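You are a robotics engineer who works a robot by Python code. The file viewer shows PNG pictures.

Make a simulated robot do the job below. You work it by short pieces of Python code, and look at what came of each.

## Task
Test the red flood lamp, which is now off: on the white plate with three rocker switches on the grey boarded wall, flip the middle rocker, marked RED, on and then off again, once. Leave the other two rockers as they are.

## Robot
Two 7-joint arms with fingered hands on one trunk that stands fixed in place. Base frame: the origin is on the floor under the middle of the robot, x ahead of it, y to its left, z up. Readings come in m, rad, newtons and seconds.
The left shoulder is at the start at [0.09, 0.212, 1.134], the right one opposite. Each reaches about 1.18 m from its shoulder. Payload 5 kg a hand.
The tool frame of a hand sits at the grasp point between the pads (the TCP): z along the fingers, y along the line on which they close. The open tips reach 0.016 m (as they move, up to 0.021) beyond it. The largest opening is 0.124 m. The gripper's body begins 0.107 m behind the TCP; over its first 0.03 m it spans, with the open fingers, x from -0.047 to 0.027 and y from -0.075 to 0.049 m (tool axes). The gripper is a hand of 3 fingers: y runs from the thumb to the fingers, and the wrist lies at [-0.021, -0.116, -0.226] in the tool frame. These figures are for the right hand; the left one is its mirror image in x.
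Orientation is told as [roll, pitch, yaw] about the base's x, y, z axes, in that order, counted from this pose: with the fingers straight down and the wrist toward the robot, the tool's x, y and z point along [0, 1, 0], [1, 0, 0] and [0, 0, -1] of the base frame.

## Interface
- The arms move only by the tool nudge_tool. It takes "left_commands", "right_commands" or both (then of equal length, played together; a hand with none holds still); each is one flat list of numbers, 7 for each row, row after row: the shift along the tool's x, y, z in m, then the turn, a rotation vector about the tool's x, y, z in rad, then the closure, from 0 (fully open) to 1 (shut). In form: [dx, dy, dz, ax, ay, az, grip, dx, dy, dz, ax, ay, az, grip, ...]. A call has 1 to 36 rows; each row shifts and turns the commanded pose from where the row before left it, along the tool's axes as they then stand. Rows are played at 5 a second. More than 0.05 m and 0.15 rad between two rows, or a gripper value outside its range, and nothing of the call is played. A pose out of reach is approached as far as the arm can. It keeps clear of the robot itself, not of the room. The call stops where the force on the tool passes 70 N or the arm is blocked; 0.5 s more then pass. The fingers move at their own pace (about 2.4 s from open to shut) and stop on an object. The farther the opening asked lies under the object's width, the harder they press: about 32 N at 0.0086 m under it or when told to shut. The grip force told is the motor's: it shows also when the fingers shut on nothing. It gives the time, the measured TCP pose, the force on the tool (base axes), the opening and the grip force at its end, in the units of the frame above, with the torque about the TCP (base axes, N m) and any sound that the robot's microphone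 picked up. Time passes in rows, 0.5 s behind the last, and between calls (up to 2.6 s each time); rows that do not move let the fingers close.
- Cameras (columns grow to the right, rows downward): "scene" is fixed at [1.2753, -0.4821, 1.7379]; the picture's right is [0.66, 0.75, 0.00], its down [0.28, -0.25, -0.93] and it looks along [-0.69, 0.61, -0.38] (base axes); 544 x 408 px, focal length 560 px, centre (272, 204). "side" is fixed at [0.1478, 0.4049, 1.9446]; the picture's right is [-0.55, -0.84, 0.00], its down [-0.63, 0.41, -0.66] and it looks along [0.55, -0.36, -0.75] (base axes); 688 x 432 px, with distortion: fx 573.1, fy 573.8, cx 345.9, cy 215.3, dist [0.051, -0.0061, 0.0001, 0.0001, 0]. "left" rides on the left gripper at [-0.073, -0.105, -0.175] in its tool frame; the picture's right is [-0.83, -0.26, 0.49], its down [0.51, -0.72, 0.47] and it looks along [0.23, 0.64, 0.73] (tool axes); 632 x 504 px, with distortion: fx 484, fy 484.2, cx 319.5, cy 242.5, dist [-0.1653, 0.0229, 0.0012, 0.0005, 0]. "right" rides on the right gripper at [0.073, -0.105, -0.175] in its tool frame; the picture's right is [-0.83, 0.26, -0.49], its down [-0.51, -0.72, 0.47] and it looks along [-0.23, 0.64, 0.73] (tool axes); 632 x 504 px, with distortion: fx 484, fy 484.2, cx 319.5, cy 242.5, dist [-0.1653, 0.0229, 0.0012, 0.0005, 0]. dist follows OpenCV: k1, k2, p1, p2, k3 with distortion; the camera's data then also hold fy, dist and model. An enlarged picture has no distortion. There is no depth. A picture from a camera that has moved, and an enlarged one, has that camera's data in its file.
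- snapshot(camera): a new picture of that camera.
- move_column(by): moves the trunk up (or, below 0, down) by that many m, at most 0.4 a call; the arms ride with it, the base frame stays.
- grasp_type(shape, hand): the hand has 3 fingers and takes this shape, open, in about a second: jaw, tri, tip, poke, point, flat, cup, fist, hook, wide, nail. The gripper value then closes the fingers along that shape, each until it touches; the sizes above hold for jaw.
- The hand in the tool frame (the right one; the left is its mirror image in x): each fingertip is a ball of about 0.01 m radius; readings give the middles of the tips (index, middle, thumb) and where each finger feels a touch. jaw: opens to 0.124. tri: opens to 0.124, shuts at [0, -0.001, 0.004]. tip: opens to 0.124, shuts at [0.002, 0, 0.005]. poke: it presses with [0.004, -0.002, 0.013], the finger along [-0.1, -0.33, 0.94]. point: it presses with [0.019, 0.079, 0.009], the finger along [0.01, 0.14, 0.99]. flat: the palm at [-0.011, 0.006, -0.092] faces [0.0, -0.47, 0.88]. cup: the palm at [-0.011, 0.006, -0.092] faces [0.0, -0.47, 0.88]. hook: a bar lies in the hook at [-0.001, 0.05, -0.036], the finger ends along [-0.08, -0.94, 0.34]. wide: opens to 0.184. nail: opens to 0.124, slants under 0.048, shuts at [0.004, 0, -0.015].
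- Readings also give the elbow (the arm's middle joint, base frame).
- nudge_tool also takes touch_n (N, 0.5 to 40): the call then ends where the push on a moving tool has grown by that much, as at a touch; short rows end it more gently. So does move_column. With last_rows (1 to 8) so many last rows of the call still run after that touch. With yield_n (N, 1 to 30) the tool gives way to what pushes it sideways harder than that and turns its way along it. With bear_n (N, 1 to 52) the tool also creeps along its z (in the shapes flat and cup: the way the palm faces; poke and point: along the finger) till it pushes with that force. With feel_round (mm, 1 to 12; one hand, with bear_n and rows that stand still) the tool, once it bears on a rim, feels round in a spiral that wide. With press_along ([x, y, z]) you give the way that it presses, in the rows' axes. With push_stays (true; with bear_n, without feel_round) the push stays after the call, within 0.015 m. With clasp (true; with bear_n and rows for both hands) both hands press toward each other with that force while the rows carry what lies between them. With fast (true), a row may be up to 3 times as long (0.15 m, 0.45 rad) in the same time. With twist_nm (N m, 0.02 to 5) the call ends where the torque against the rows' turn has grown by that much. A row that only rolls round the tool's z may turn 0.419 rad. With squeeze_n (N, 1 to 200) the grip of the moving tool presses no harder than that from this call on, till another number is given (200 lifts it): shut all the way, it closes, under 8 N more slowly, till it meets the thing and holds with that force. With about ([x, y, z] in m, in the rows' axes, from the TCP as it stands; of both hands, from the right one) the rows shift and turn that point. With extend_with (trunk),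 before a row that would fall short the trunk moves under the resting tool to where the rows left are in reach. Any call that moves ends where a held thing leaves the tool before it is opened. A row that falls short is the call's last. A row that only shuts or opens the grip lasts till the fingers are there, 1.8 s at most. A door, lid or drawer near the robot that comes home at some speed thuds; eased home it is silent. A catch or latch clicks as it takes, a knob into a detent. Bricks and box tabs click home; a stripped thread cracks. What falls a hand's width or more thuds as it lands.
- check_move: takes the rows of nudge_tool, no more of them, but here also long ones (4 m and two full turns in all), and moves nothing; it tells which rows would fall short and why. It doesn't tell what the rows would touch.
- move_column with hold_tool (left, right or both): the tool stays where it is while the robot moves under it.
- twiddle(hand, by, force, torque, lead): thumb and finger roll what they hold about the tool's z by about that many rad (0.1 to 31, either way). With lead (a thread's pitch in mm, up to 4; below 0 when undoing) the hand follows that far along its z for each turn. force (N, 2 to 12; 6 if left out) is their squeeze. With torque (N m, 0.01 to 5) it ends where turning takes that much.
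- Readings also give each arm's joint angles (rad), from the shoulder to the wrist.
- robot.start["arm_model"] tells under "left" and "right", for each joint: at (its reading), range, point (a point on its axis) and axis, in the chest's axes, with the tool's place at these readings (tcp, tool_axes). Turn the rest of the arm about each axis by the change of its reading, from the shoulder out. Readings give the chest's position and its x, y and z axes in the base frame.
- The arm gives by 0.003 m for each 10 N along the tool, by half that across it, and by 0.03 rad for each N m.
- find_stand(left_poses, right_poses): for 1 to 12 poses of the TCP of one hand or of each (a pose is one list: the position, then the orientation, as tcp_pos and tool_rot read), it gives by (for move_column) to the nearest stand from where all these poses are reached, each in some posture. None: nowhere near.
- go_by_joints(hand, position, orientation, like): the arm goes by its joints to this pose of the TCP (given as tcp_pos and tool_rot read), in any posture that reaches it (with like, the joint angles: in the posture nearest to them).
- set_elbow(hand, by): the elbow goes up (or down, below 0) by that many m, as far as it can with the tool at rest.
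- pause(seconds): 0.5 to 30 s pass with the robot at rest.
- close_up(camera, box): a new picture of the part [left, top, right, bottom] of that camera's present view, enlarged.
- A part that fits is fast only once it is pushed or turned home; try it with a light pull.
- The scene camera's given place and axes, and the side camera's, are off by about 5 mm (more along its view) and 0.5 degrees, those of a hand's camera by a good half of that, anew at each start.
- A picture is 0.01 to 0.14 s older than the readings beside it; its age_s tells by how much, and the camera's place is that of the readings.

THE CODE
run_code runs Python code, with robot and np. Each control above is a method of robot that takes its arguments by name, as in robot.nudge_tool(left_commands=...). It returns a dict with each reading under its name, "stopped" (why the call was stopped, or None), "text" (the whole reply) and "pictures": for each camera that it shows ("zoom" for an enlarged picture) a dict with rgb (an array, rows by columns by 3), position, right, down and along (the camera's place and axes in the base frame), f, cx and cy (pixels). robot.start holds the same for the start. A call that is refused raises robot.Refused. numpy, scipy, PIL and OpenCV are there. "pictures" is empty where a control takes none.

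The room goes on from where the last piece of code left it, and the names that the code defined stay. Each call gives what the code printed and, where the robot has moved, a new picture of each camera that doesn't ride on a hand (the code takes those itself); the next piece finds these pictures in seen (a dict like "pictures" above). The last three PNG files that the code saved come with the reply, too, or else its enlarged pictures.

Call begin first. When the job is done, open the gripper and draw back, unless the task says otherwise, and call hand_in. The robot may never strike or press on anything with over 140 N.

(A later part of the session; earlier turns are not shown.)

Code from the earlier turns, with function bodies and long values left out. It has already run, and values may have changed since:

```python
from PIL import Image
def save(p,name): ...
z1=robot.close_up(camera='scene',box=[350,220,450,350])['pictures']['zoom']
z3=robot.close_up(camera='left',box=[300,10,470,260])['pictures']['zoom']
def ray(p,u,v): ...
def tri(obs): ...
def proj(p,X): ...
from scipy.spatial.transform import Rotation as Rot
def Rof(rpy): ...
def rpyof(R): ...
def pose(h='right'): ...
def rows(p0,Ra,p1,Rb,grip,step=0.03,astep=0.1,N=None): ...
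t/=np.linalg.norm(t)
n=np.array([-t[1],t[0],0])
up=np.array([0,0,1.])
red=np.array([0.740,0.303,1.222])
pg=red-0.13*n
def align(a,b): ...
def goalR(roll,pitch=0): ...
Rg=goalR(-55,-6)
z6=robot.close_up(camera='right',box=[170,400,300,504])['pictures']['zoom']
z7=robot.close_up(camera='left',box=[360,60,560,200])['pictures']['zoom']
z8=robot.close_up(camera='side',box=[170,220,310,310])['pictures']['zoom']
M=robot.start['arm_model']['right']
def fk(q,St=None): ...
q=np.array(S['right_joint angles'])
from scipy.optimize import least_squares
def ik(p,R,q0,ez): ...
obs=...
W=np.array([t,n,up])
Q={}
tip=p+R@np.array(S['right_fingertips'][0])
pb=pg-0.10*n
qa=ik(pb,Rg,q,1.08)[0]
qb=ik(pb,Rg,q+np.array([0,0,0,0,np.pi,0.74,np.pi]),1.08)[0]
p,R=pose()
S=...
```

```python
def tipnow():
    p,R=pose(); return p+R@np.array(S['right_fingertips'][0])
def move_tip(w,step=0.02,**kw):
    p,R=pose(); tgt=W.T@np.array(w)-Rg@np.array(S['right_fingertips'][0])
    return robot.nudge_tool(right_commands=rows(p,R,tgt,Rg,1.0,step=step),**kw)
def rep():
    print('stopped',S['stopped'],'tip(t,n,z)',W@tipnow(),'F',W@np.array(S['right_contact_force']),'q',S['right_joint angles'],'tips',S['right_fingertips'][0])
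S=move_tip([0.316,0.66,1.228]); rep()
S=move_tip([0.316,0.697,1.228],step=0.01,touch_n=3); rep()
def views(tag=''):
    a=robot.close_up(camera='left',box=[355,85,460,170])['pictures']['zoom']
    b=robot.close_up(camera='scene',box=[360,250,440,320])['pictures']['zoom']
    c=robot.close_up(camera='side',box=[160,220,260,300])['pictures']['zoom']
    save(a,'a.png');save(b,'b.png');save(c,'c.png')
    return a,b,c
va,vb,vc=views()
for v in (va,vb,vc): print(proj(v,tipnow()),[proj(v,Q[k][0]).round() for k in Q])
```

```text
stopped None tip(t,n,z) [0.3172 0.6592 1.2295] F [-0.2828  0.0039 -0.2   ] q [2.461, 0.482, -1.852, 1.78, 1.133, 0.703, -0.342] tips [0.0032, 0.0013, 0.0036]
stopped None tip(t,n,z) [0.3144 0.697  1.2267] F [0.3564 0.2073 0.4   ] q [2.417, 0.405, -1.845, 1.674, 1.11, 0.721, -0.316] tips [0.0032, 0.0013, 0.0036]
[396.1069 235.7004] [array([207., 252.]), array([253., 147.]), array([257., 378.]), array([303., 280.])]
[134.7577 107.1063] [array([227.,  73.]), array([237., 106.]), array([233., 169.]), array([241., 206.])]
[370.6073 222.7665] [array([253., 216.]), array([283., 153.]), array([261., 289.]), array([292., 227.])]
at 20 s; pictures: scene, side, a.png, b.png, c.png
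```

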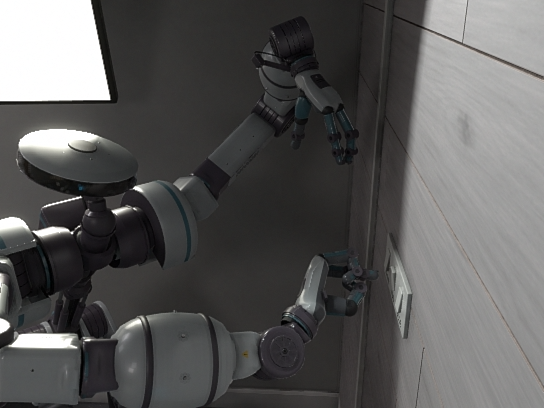

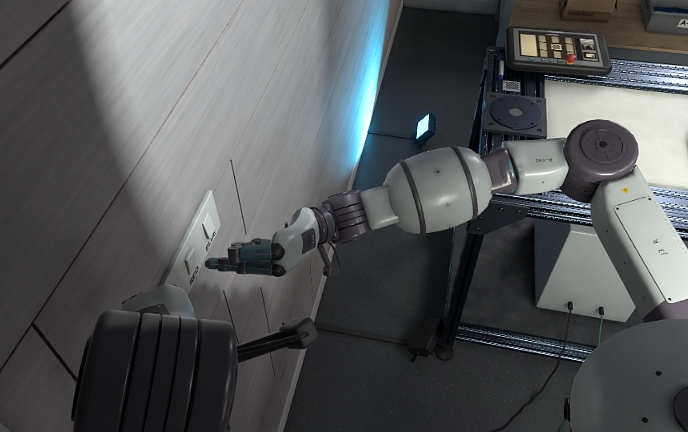

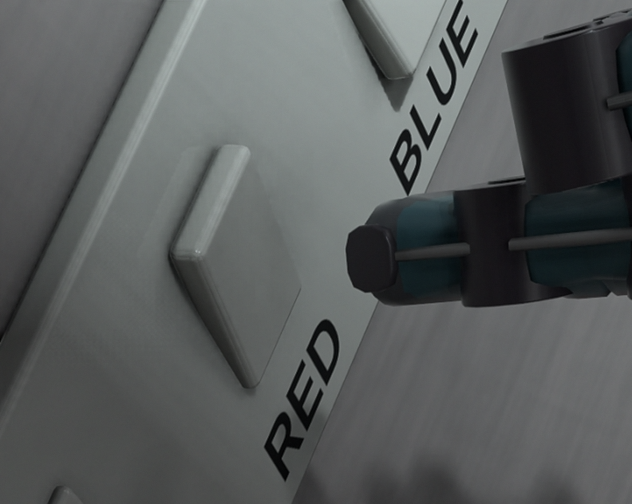

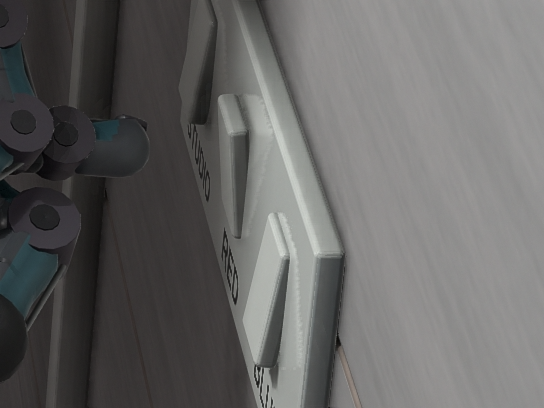

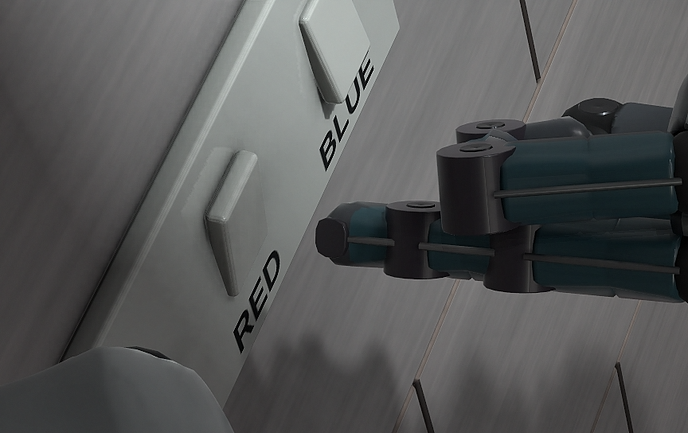

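```python
def relofs(items):
    A=[];b=[];X=tipnow()
    for v,tippx,refpx,refX in items:
        off=np.array(refpx)-proj(v,refX)
        res=np.array(tippx)-off-proj(v,X)
        J=np.column_stack([(proj(v,X+1e-3*e)-proj(v,X))/1e-3 for e in W])
        s=np.linalg.norm(X-v['position'])/v['f']
        A.append(J*s);b.append(res*s)
    A=np.vstack(A);b=np.concatenate(b);x=np.linalg.lstsq(A,b,rcond=None)[0]
    return x,A@x-b
print(relofs([(va,(400,252),(201,252),Q['TL'][0]),(vb,(120,146),(231,135),Q['TR'][0]),(vc,(347,233),(226,224),Q['TL'][0])]))
S=move_tip([0.317,0.710,1.231],step=0.003,touch_n=2); rep()
va,vb,vc=views()
```

```text
(array([ 0.0002, -0.0012, -0.0032]), array([ 0.0005, -0.0009,  0.0015, -0.0005,  0.0008,  0.0014]))
stopped None tip(t,n,z) [0.3175 0.7103 1.2304] F [ 0.277  -0.4281 -0.3   ] q [2.419, 0.382, -1.843, 1.634, 1.096, 0.73, -0.29] tips [0.0032, 0.0013, 0.0036]
at 22 s; pictures: scene, side, a.png, b.png, c.png
```

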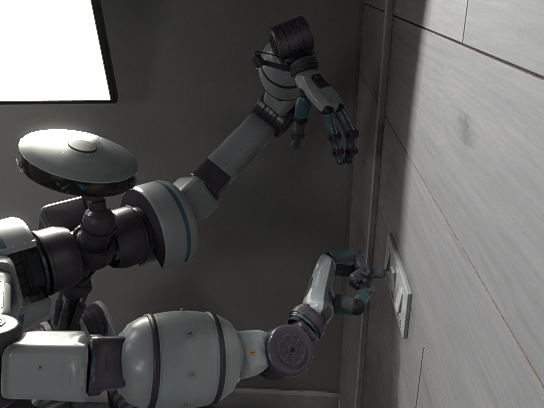

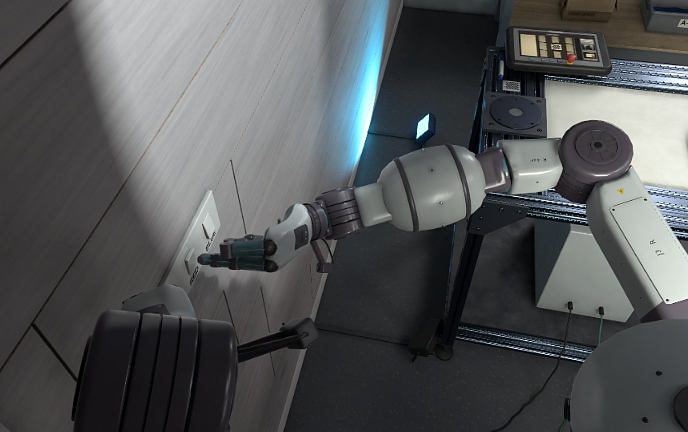

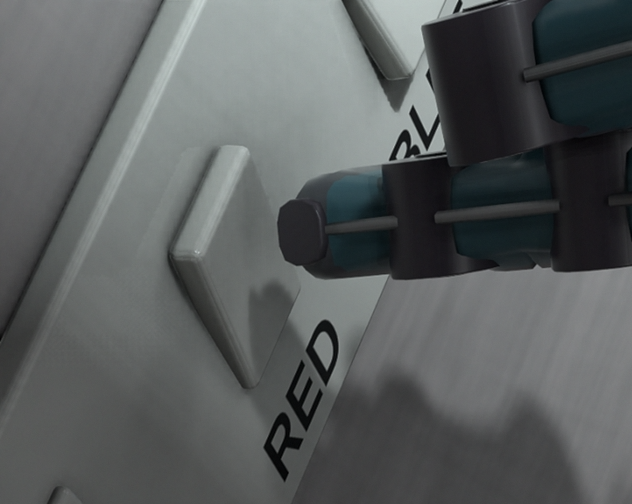

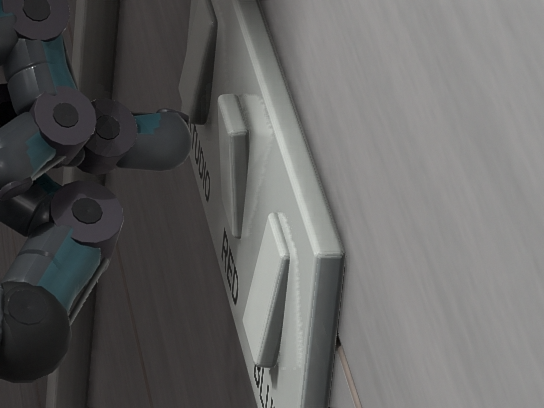

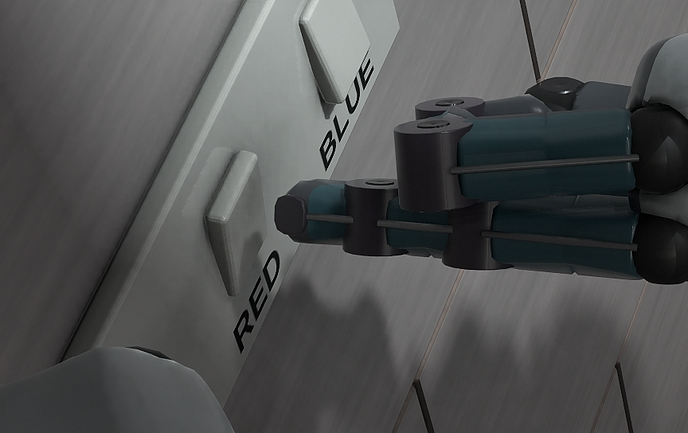

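```python
S=move_tip([0.3165,0.728,1.231],step=0.0007,touch_n=5); rep(); print(S['text'])
va,vb,vc=views()
```

```text
stopped stopped in row 26 (right hand): the force on the tool changed by as much as was asked; the commanded pose now lies on the row's line, as far along as the tool got tip(t,n,z) [0.3153 0.7247 1.2313] F [-0.3817 -2.0456  0.5   ] q [2.412, 0.353, -1.836, 1.592, 1.086, 0.731, -0.272] tips [0.0047, 0.0004, 0.0031]
clock: 27.3
left_tcp_pos: [0.4572, 0.3889, 1.3908]
left_tool_rot: [0.0, 0.0, 0.002]
left_contact_force: [0.0, 0.4, -0.3]
left_wrist_torque: [0.02, 0.0, -0.01]
left_gripper_width: 0.1238
left_grip_force: 0.1
left_shape: jaw
left_fingertips: [[-0.0091, 0.0712, 0.0041], [0.0162, 0.0706, 0.005], [0.0002, -0.0718, 0.0019]]
left_joint angles: [0.894, 2.032, 0.569, 1.96, 2.046, -1.576, 0.597]
left_elbow: [0.0477, 0.6307, 1.3684]
right_tcp_pos: [0.7328, 0.2954, 1.2348]
right_tool_rot: [-1.586, -0.628, 2.71]
right_contact_force: [-1.7, -1.2, 0.5]
right_wrist_torque: [-0.01, -0.03, 0.01]
right_gripper_width: 0.0001
right_grip_force: 0.0
right_shape: poke
right_fingertips: [[0.0047, 0.0004, 0.0031], [-0.0126, -0.0042, -0.0573], [0.0078, -0.0051, -0.0504]]
right_touch: [[0.0041, -0.0025, 0.011], -, -]
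right_joint angles: [2.412, 0.353, -1.836, 1.592, 1.086, 0.731, -0.272]
right_elbow: [0.5368, -0.3438, 1.248]
right joints allow a turn about the tool's z of: [2.094, -1.92]
trunk travel left (down, up): [-0.332, 0.231]
chest position: [0.072, -0.0002, 1.1516]
chest axes: [[0.8345, 0.0002, -0.551], [0.0, 1.0, 0.0004], [0.551, -0.0003, 0.8345]]
heard: click
stopped in row 26 (right hand): the force on the tool changed by as much as was asked; the commanded pose now lies on the row's line, as far along as the tool got
at 27 s; pictures: scene, side, a.png, b.png, c.png
```

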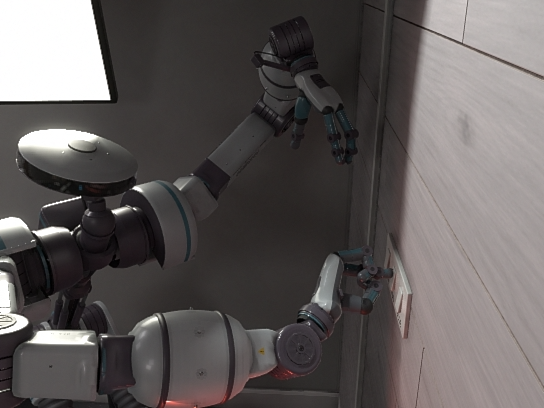

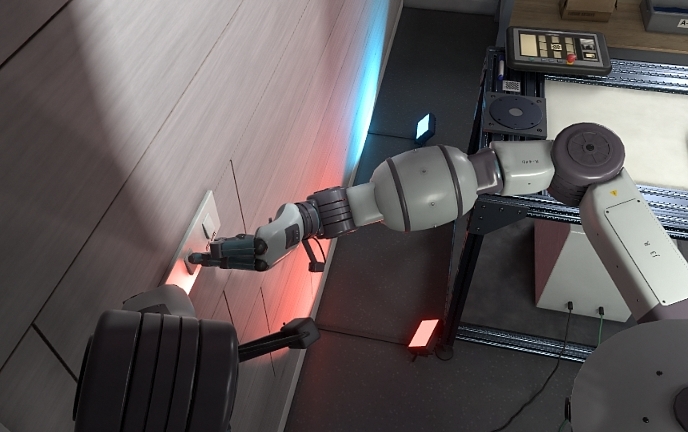

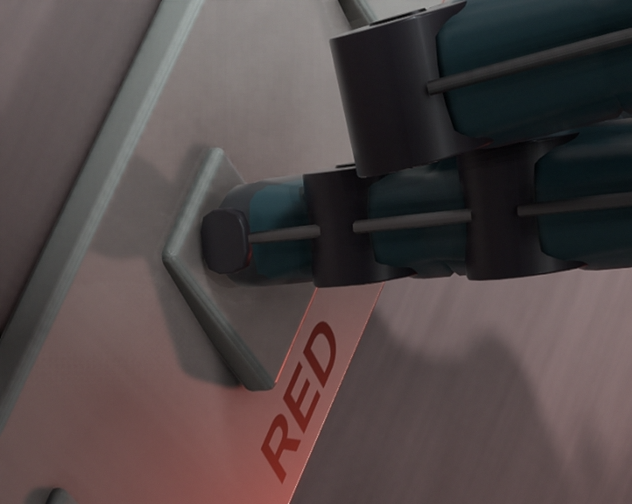

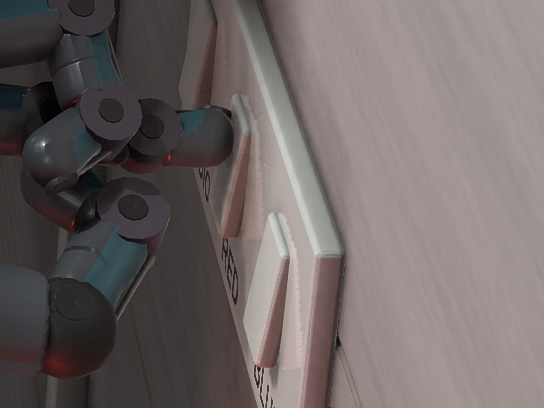

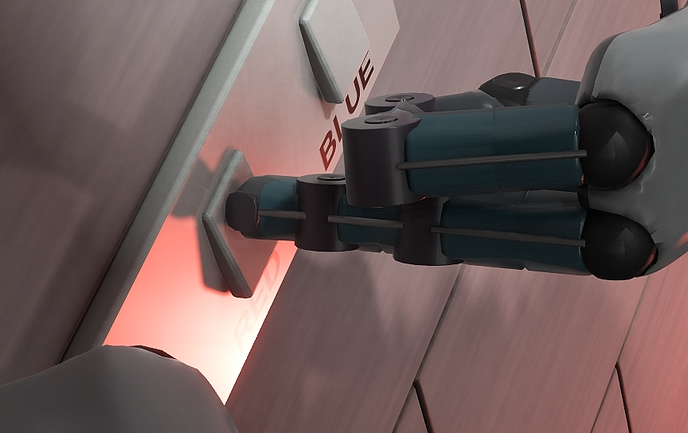

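```python
S=move_tip([0.316,0.704,1.231],step=0.004); rep()
S=move_tip([0.317,0.704,1.2075],step=0.005); rep()
S=move_tip([0.317,0.711,1.2075],step=0.002,touch_n=2); rep(); print([l for l in S['text'].split('\n') if 'heard' in l])
va,vb,vc=views()
```

```text
stopped None tip(t,n,z) [0.3154 0.7046 1.2286] F [0.0097 0.707  0.8   ] q [2.416, 0.394, -1.831, 1.651, 1.082, 0.712, -0.281] tips [0.0047, 0.0004, 0.0031]
stopped None tip(t,n,z) [0.3171 0.7037 1.2086] F [-1.573  -1.2513  0.2   ] q [2.402, 0.396, -1.847, 1.655, 1.087, 0.733, -0.316] tips [0.0047, 0.0004, 0.0031]
stopped None tip(t,n,z) [0.3181 0.7098 1.2072] F [-0.4223  0.1472  0.    ] q [2.402, 0.384, -1.85, 1.635, 1.08, 0.735, -0.298] tips [0.0047, 0.0004, 0.0031]
[]
at 32 s; pictures: scene, side, a.png, b.png, c.png
```

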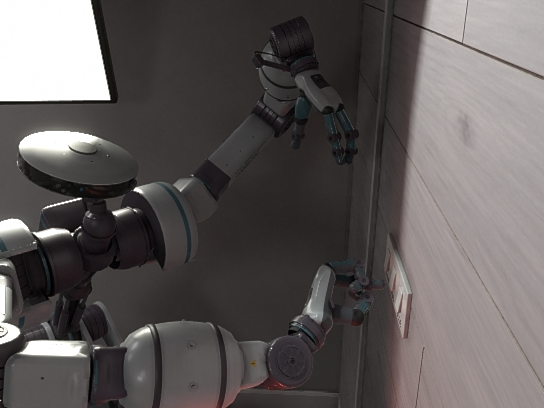

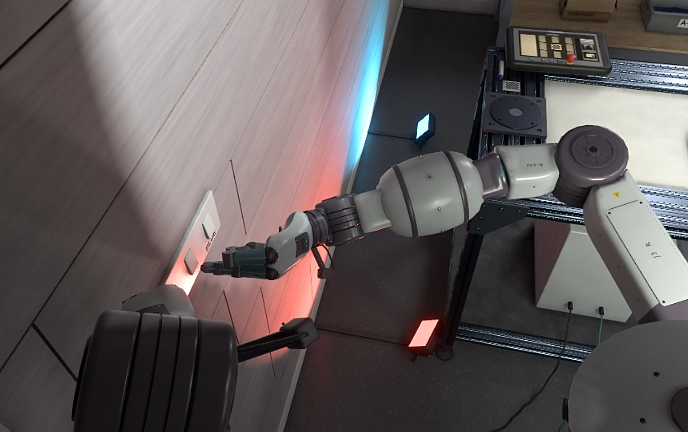

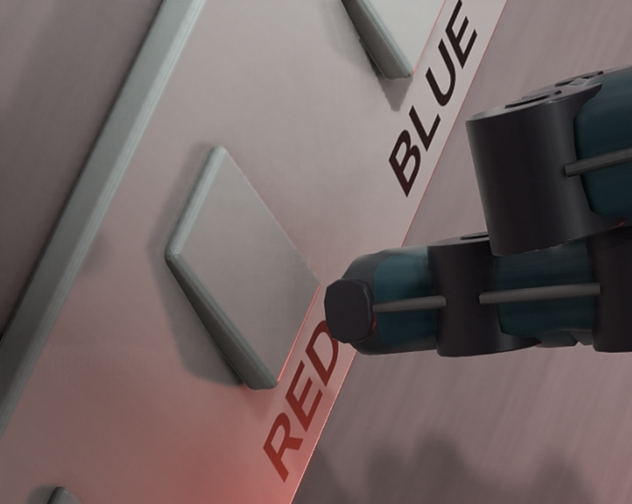

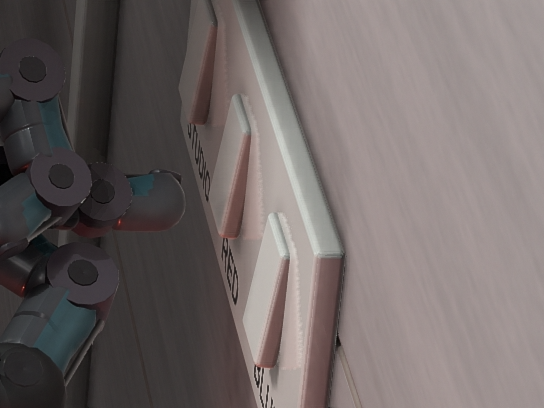

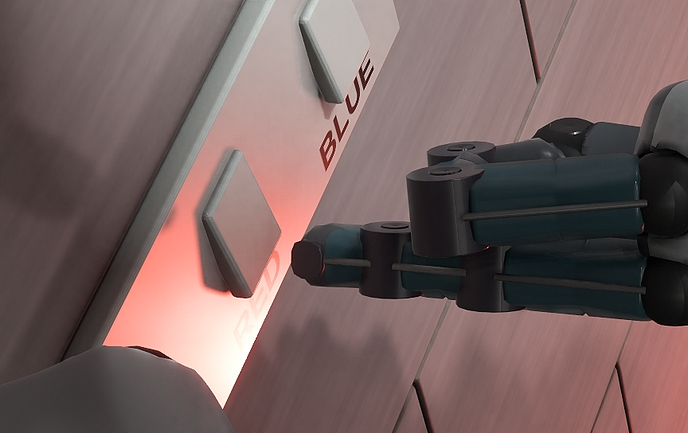

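```python
S=move_tip([0.317,0.728,1.2085],step=0.0007,touch_n=5); rep(); print([l for l in S['text'].split('\n') if 'heard' in l or 'touch' in l])
va,vb,vc=views()
```

```text
stopped stopped in row 20 (right hand): the force on the tool changed by as much as was asked; the commanded pose now lies on the row's line, as far along as the tool got tip(t,n,z) [0.3164 0.7214 1.2087] F [-0.1531 -0.8465  0.4   ] q [2.396, 0.36, -1.843, 1.604, 1.072, 0.735, -0.284] tips [0.0047, 0.0004, 0.0031]
['right_touch: [[0.0048, -0.0014, 0.0122], -, -]']
at 36 s; pictures: scene, side, a.png, b.png, c.png
```

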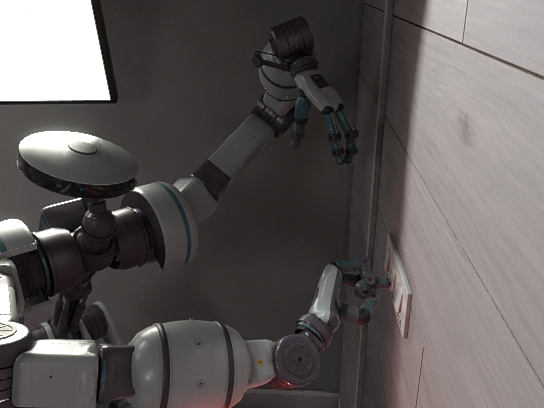

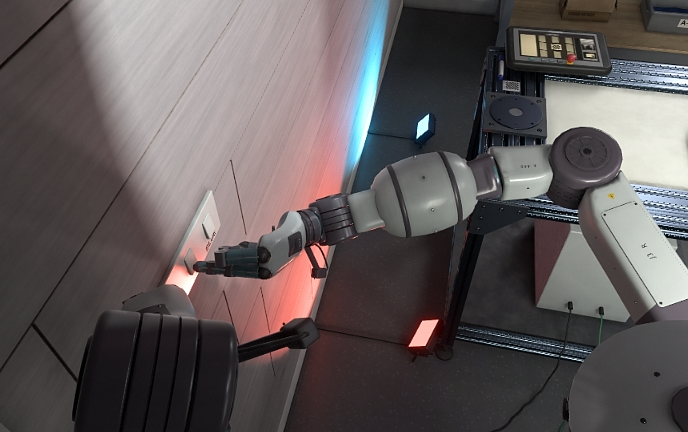

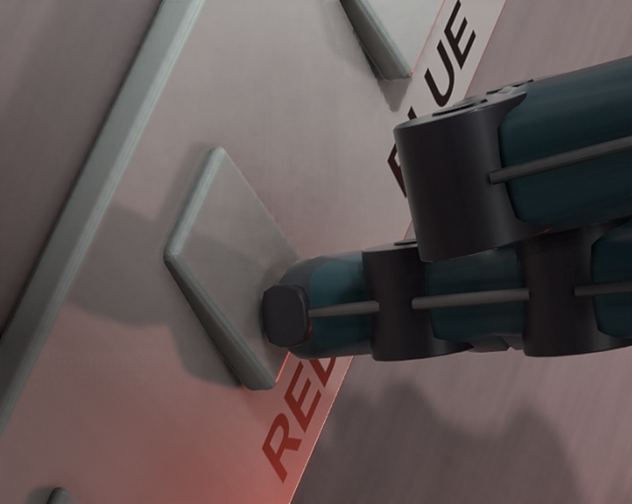

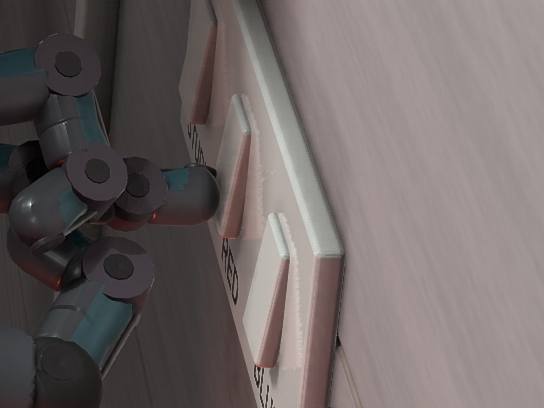

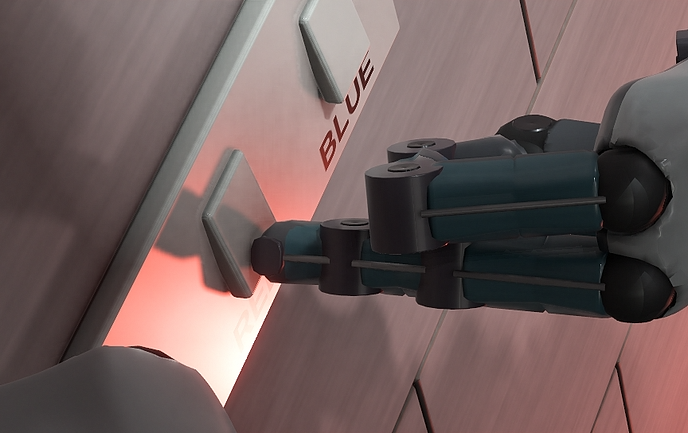

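```python
S=move_tip([0.3165,0.7275,1.2082],step=0.0006,touch_n=9); rep(); print([l for l in S['text'].split('\n') if 'heard' in l or 'touch' in l])
va,vb,vc=views()
```

```text
stopped stopped in row 10 (right hand): the force on the tool changed by as much as was asked; the commanded pose now lies on the row's line, as far along as the tool got tip(t,n,z) [0.315  0.7227 1.2104] F [-0.3489 -4.804   0.2   ] q [2.384, 0.36, -1.833, 1.602, 1.072, 0.733, -0.297] tips [0.0041, 0.0021, 0.0039]
['right_touch: [[-0.0034, 0.0045, 0.0142], -, -]', 'heard: click']
at 39 s; pictures: scene, side, a.png, b.png, c.png
```

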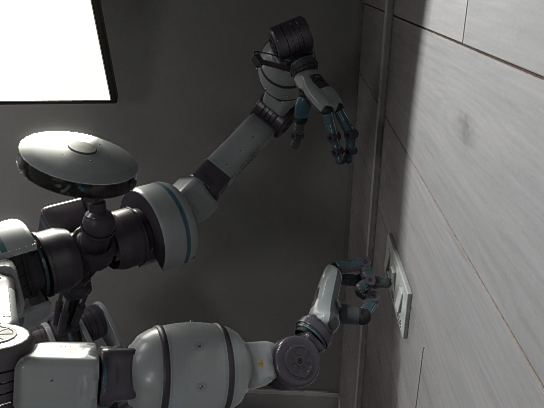

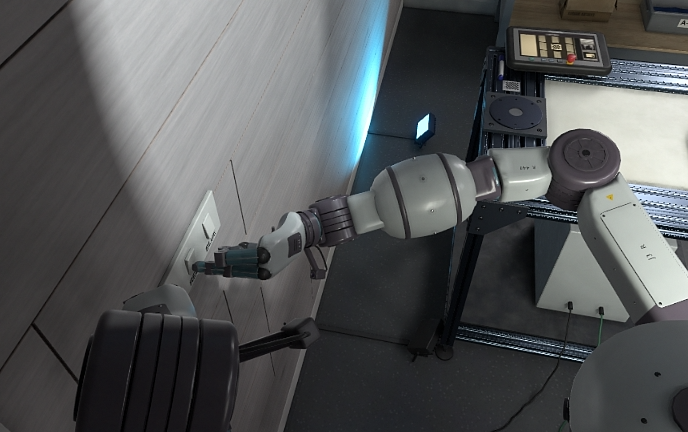

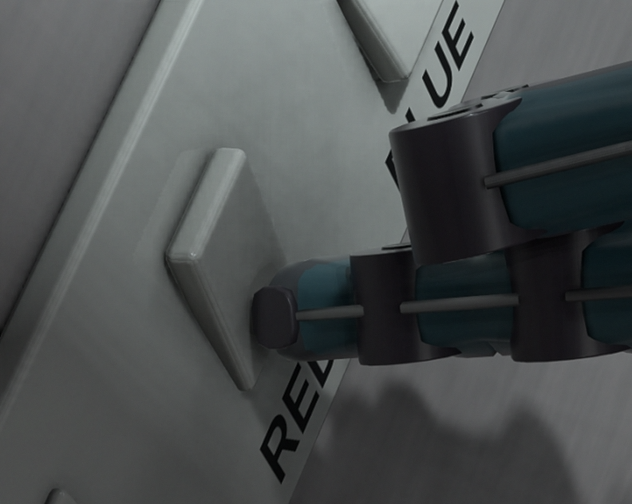

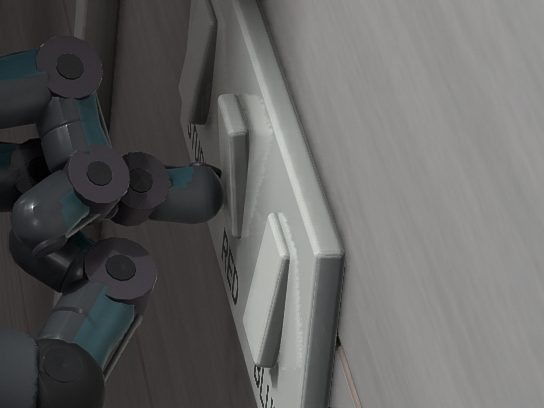

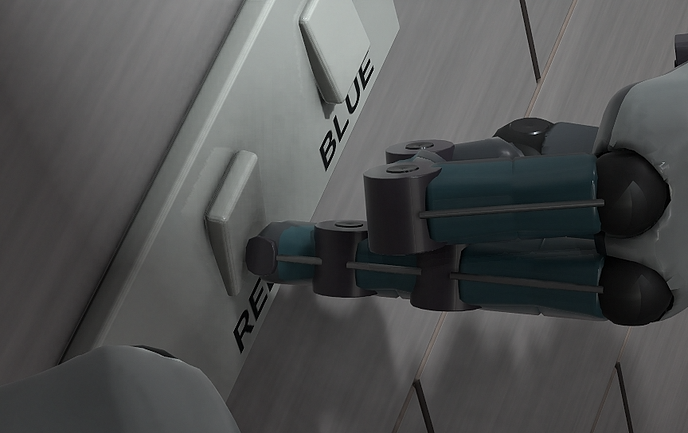

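```python
S=move_tip([0.315,0.70,1.2095],step=0.005); rep(); print([l for l in S['text'].split('\n') if 'heard' in l or 'touch' in l])
S=move_tip([0.315,0.50,1.215],step=0.02); rep()
S=robot.grasp_type(shape='jaw',hand='right')
S=robot.nudge_tool(right_commands=[0,0,0,0,0,0,0]*4); print(S['text'])
e1=robot.close_up(camera='scene',box=[350,220,450,350])['pictures']['zoom']
e3=robot.close_up(camera='left',box=[300,10,470,260])['pictures']['zoom']
Image.fromarray(np.hstack([z1['rgb'],e1['rgb']]).astype(np.uint8)).save('cmp1.png')
Image.fromarray(np.hstack([z3['rgb'],e3['rgb']]).astype(np.uint8)).save('cmp2.png')
```

```text
stopped None tip(t,n,z) [0.3152 0.7018 1.2075] F [-0.2673  1.1352 -0.5   ] q [2.379, 0.405, -1.82, 1.667, 1.075, 0.709, -0.318] tips [0.0047, 0.0007, 0.0046]
[]
stopped None tip(t,n,z) [0.3151 0.5015 1.2164] F [-1.0615 -0.0561  0.4   ] q [2.423, 0.803, -1.808, 2.162, 1.112, 0.614, -0.422] tips [0.0047, 0.0007, 0.0046]
clock: 44.7
left_tcp_pos: [0.4575, 0.3894, 1.3906]
left_tool_rot: [0.0, 0.0, 0.002]
left_contact_force: [-0.4, 0.1, -0.5]
left_mean force: [0.17, -0.29, 0.4]
left_wrist_torque: [0.0, 0.0, 0.0]
left_gripper_width: 0.1236
left_grip_force: 0.0
left_shape: jaw
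left_fingertips: [[-0.0091, 0.0712, 0.0041], [0.0162, 0.0706, 0.005], [0.0002, -0.0718, 0.0019]]
left_joint angles: [0.895, 2.037, 0.572, 1.953, 2.049, -1.58, 0.593]
left_elbow: [0.0493, 0.6315, 1.3711]
right_tcp_pos: [0.5768, 0.134, 1.2196]
right_tool_rot: [-1.584, -0.628, 2.709]
right_contact_force: [-1.2, 0.3, -0.1]
right_mean force: [0.19, -0.2, 0.08]
right_wrist_torque: [0.0, 0.01, -0.03]
right_gripper_width: 0.1187
right_grip_force: 0.2
right_shape: jaw
right_fingertips: [[0.0087, 0.0675, 0.0046], [-0.0144, 0.0709, 0.0043], [-0.0001, -0.0718, 0.0016]]
right_joint angles: [2.423, 0.803, -1.81, 2.162, 1.11, 0.614, -0.421]
right_elbow: [0.4368, -0.5298, 1.2237]
right joints allow a turn about the tool's z of: [1.92, -3.491]
trunk travel left (down, up): [-0.328, 0.235]
chest position: [0.0728, -0.0, 1.1483]
chest axes: [[0.8328, 0.0, -0.5535], [0.0, 1.0, 0.0], [0.5535, 0.0, 0.8328]]
at 45 s; pictures: scene, side, cmp1.png, cmp2.png
```

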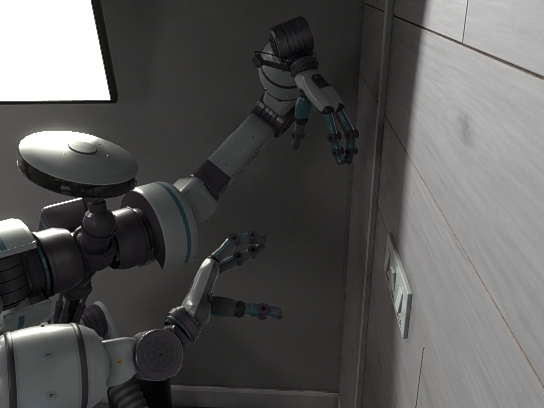

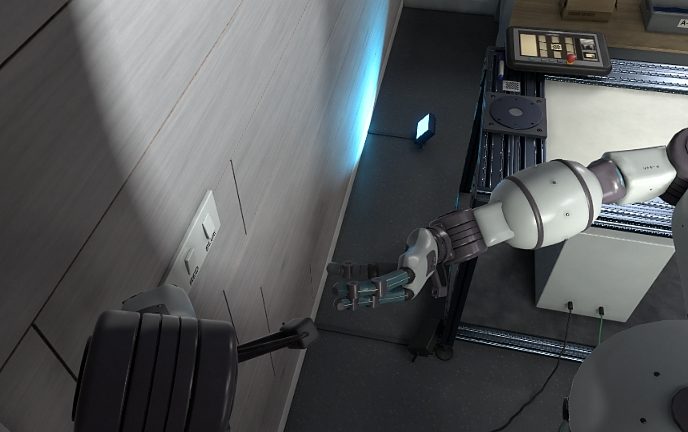

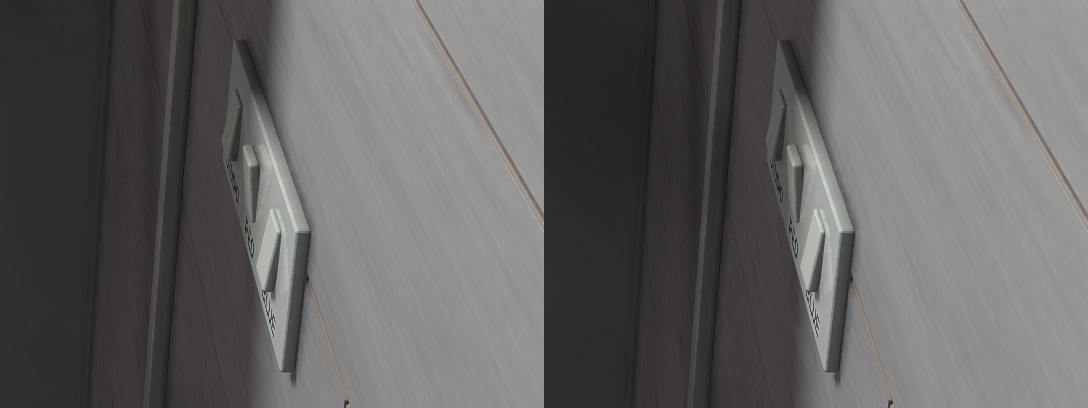

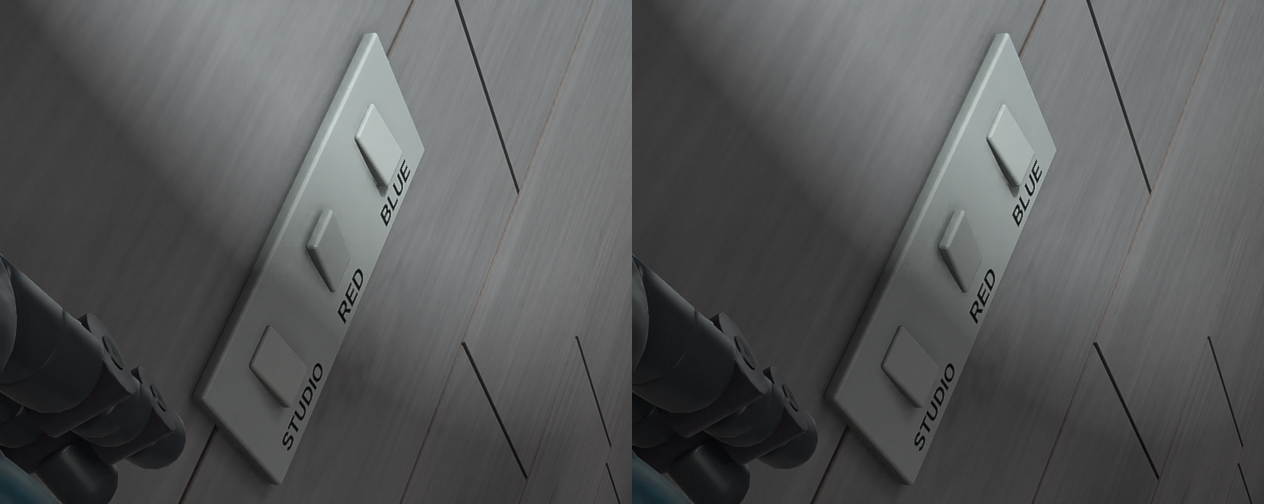

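Request:
hand_in()

```text
Handed in.
```

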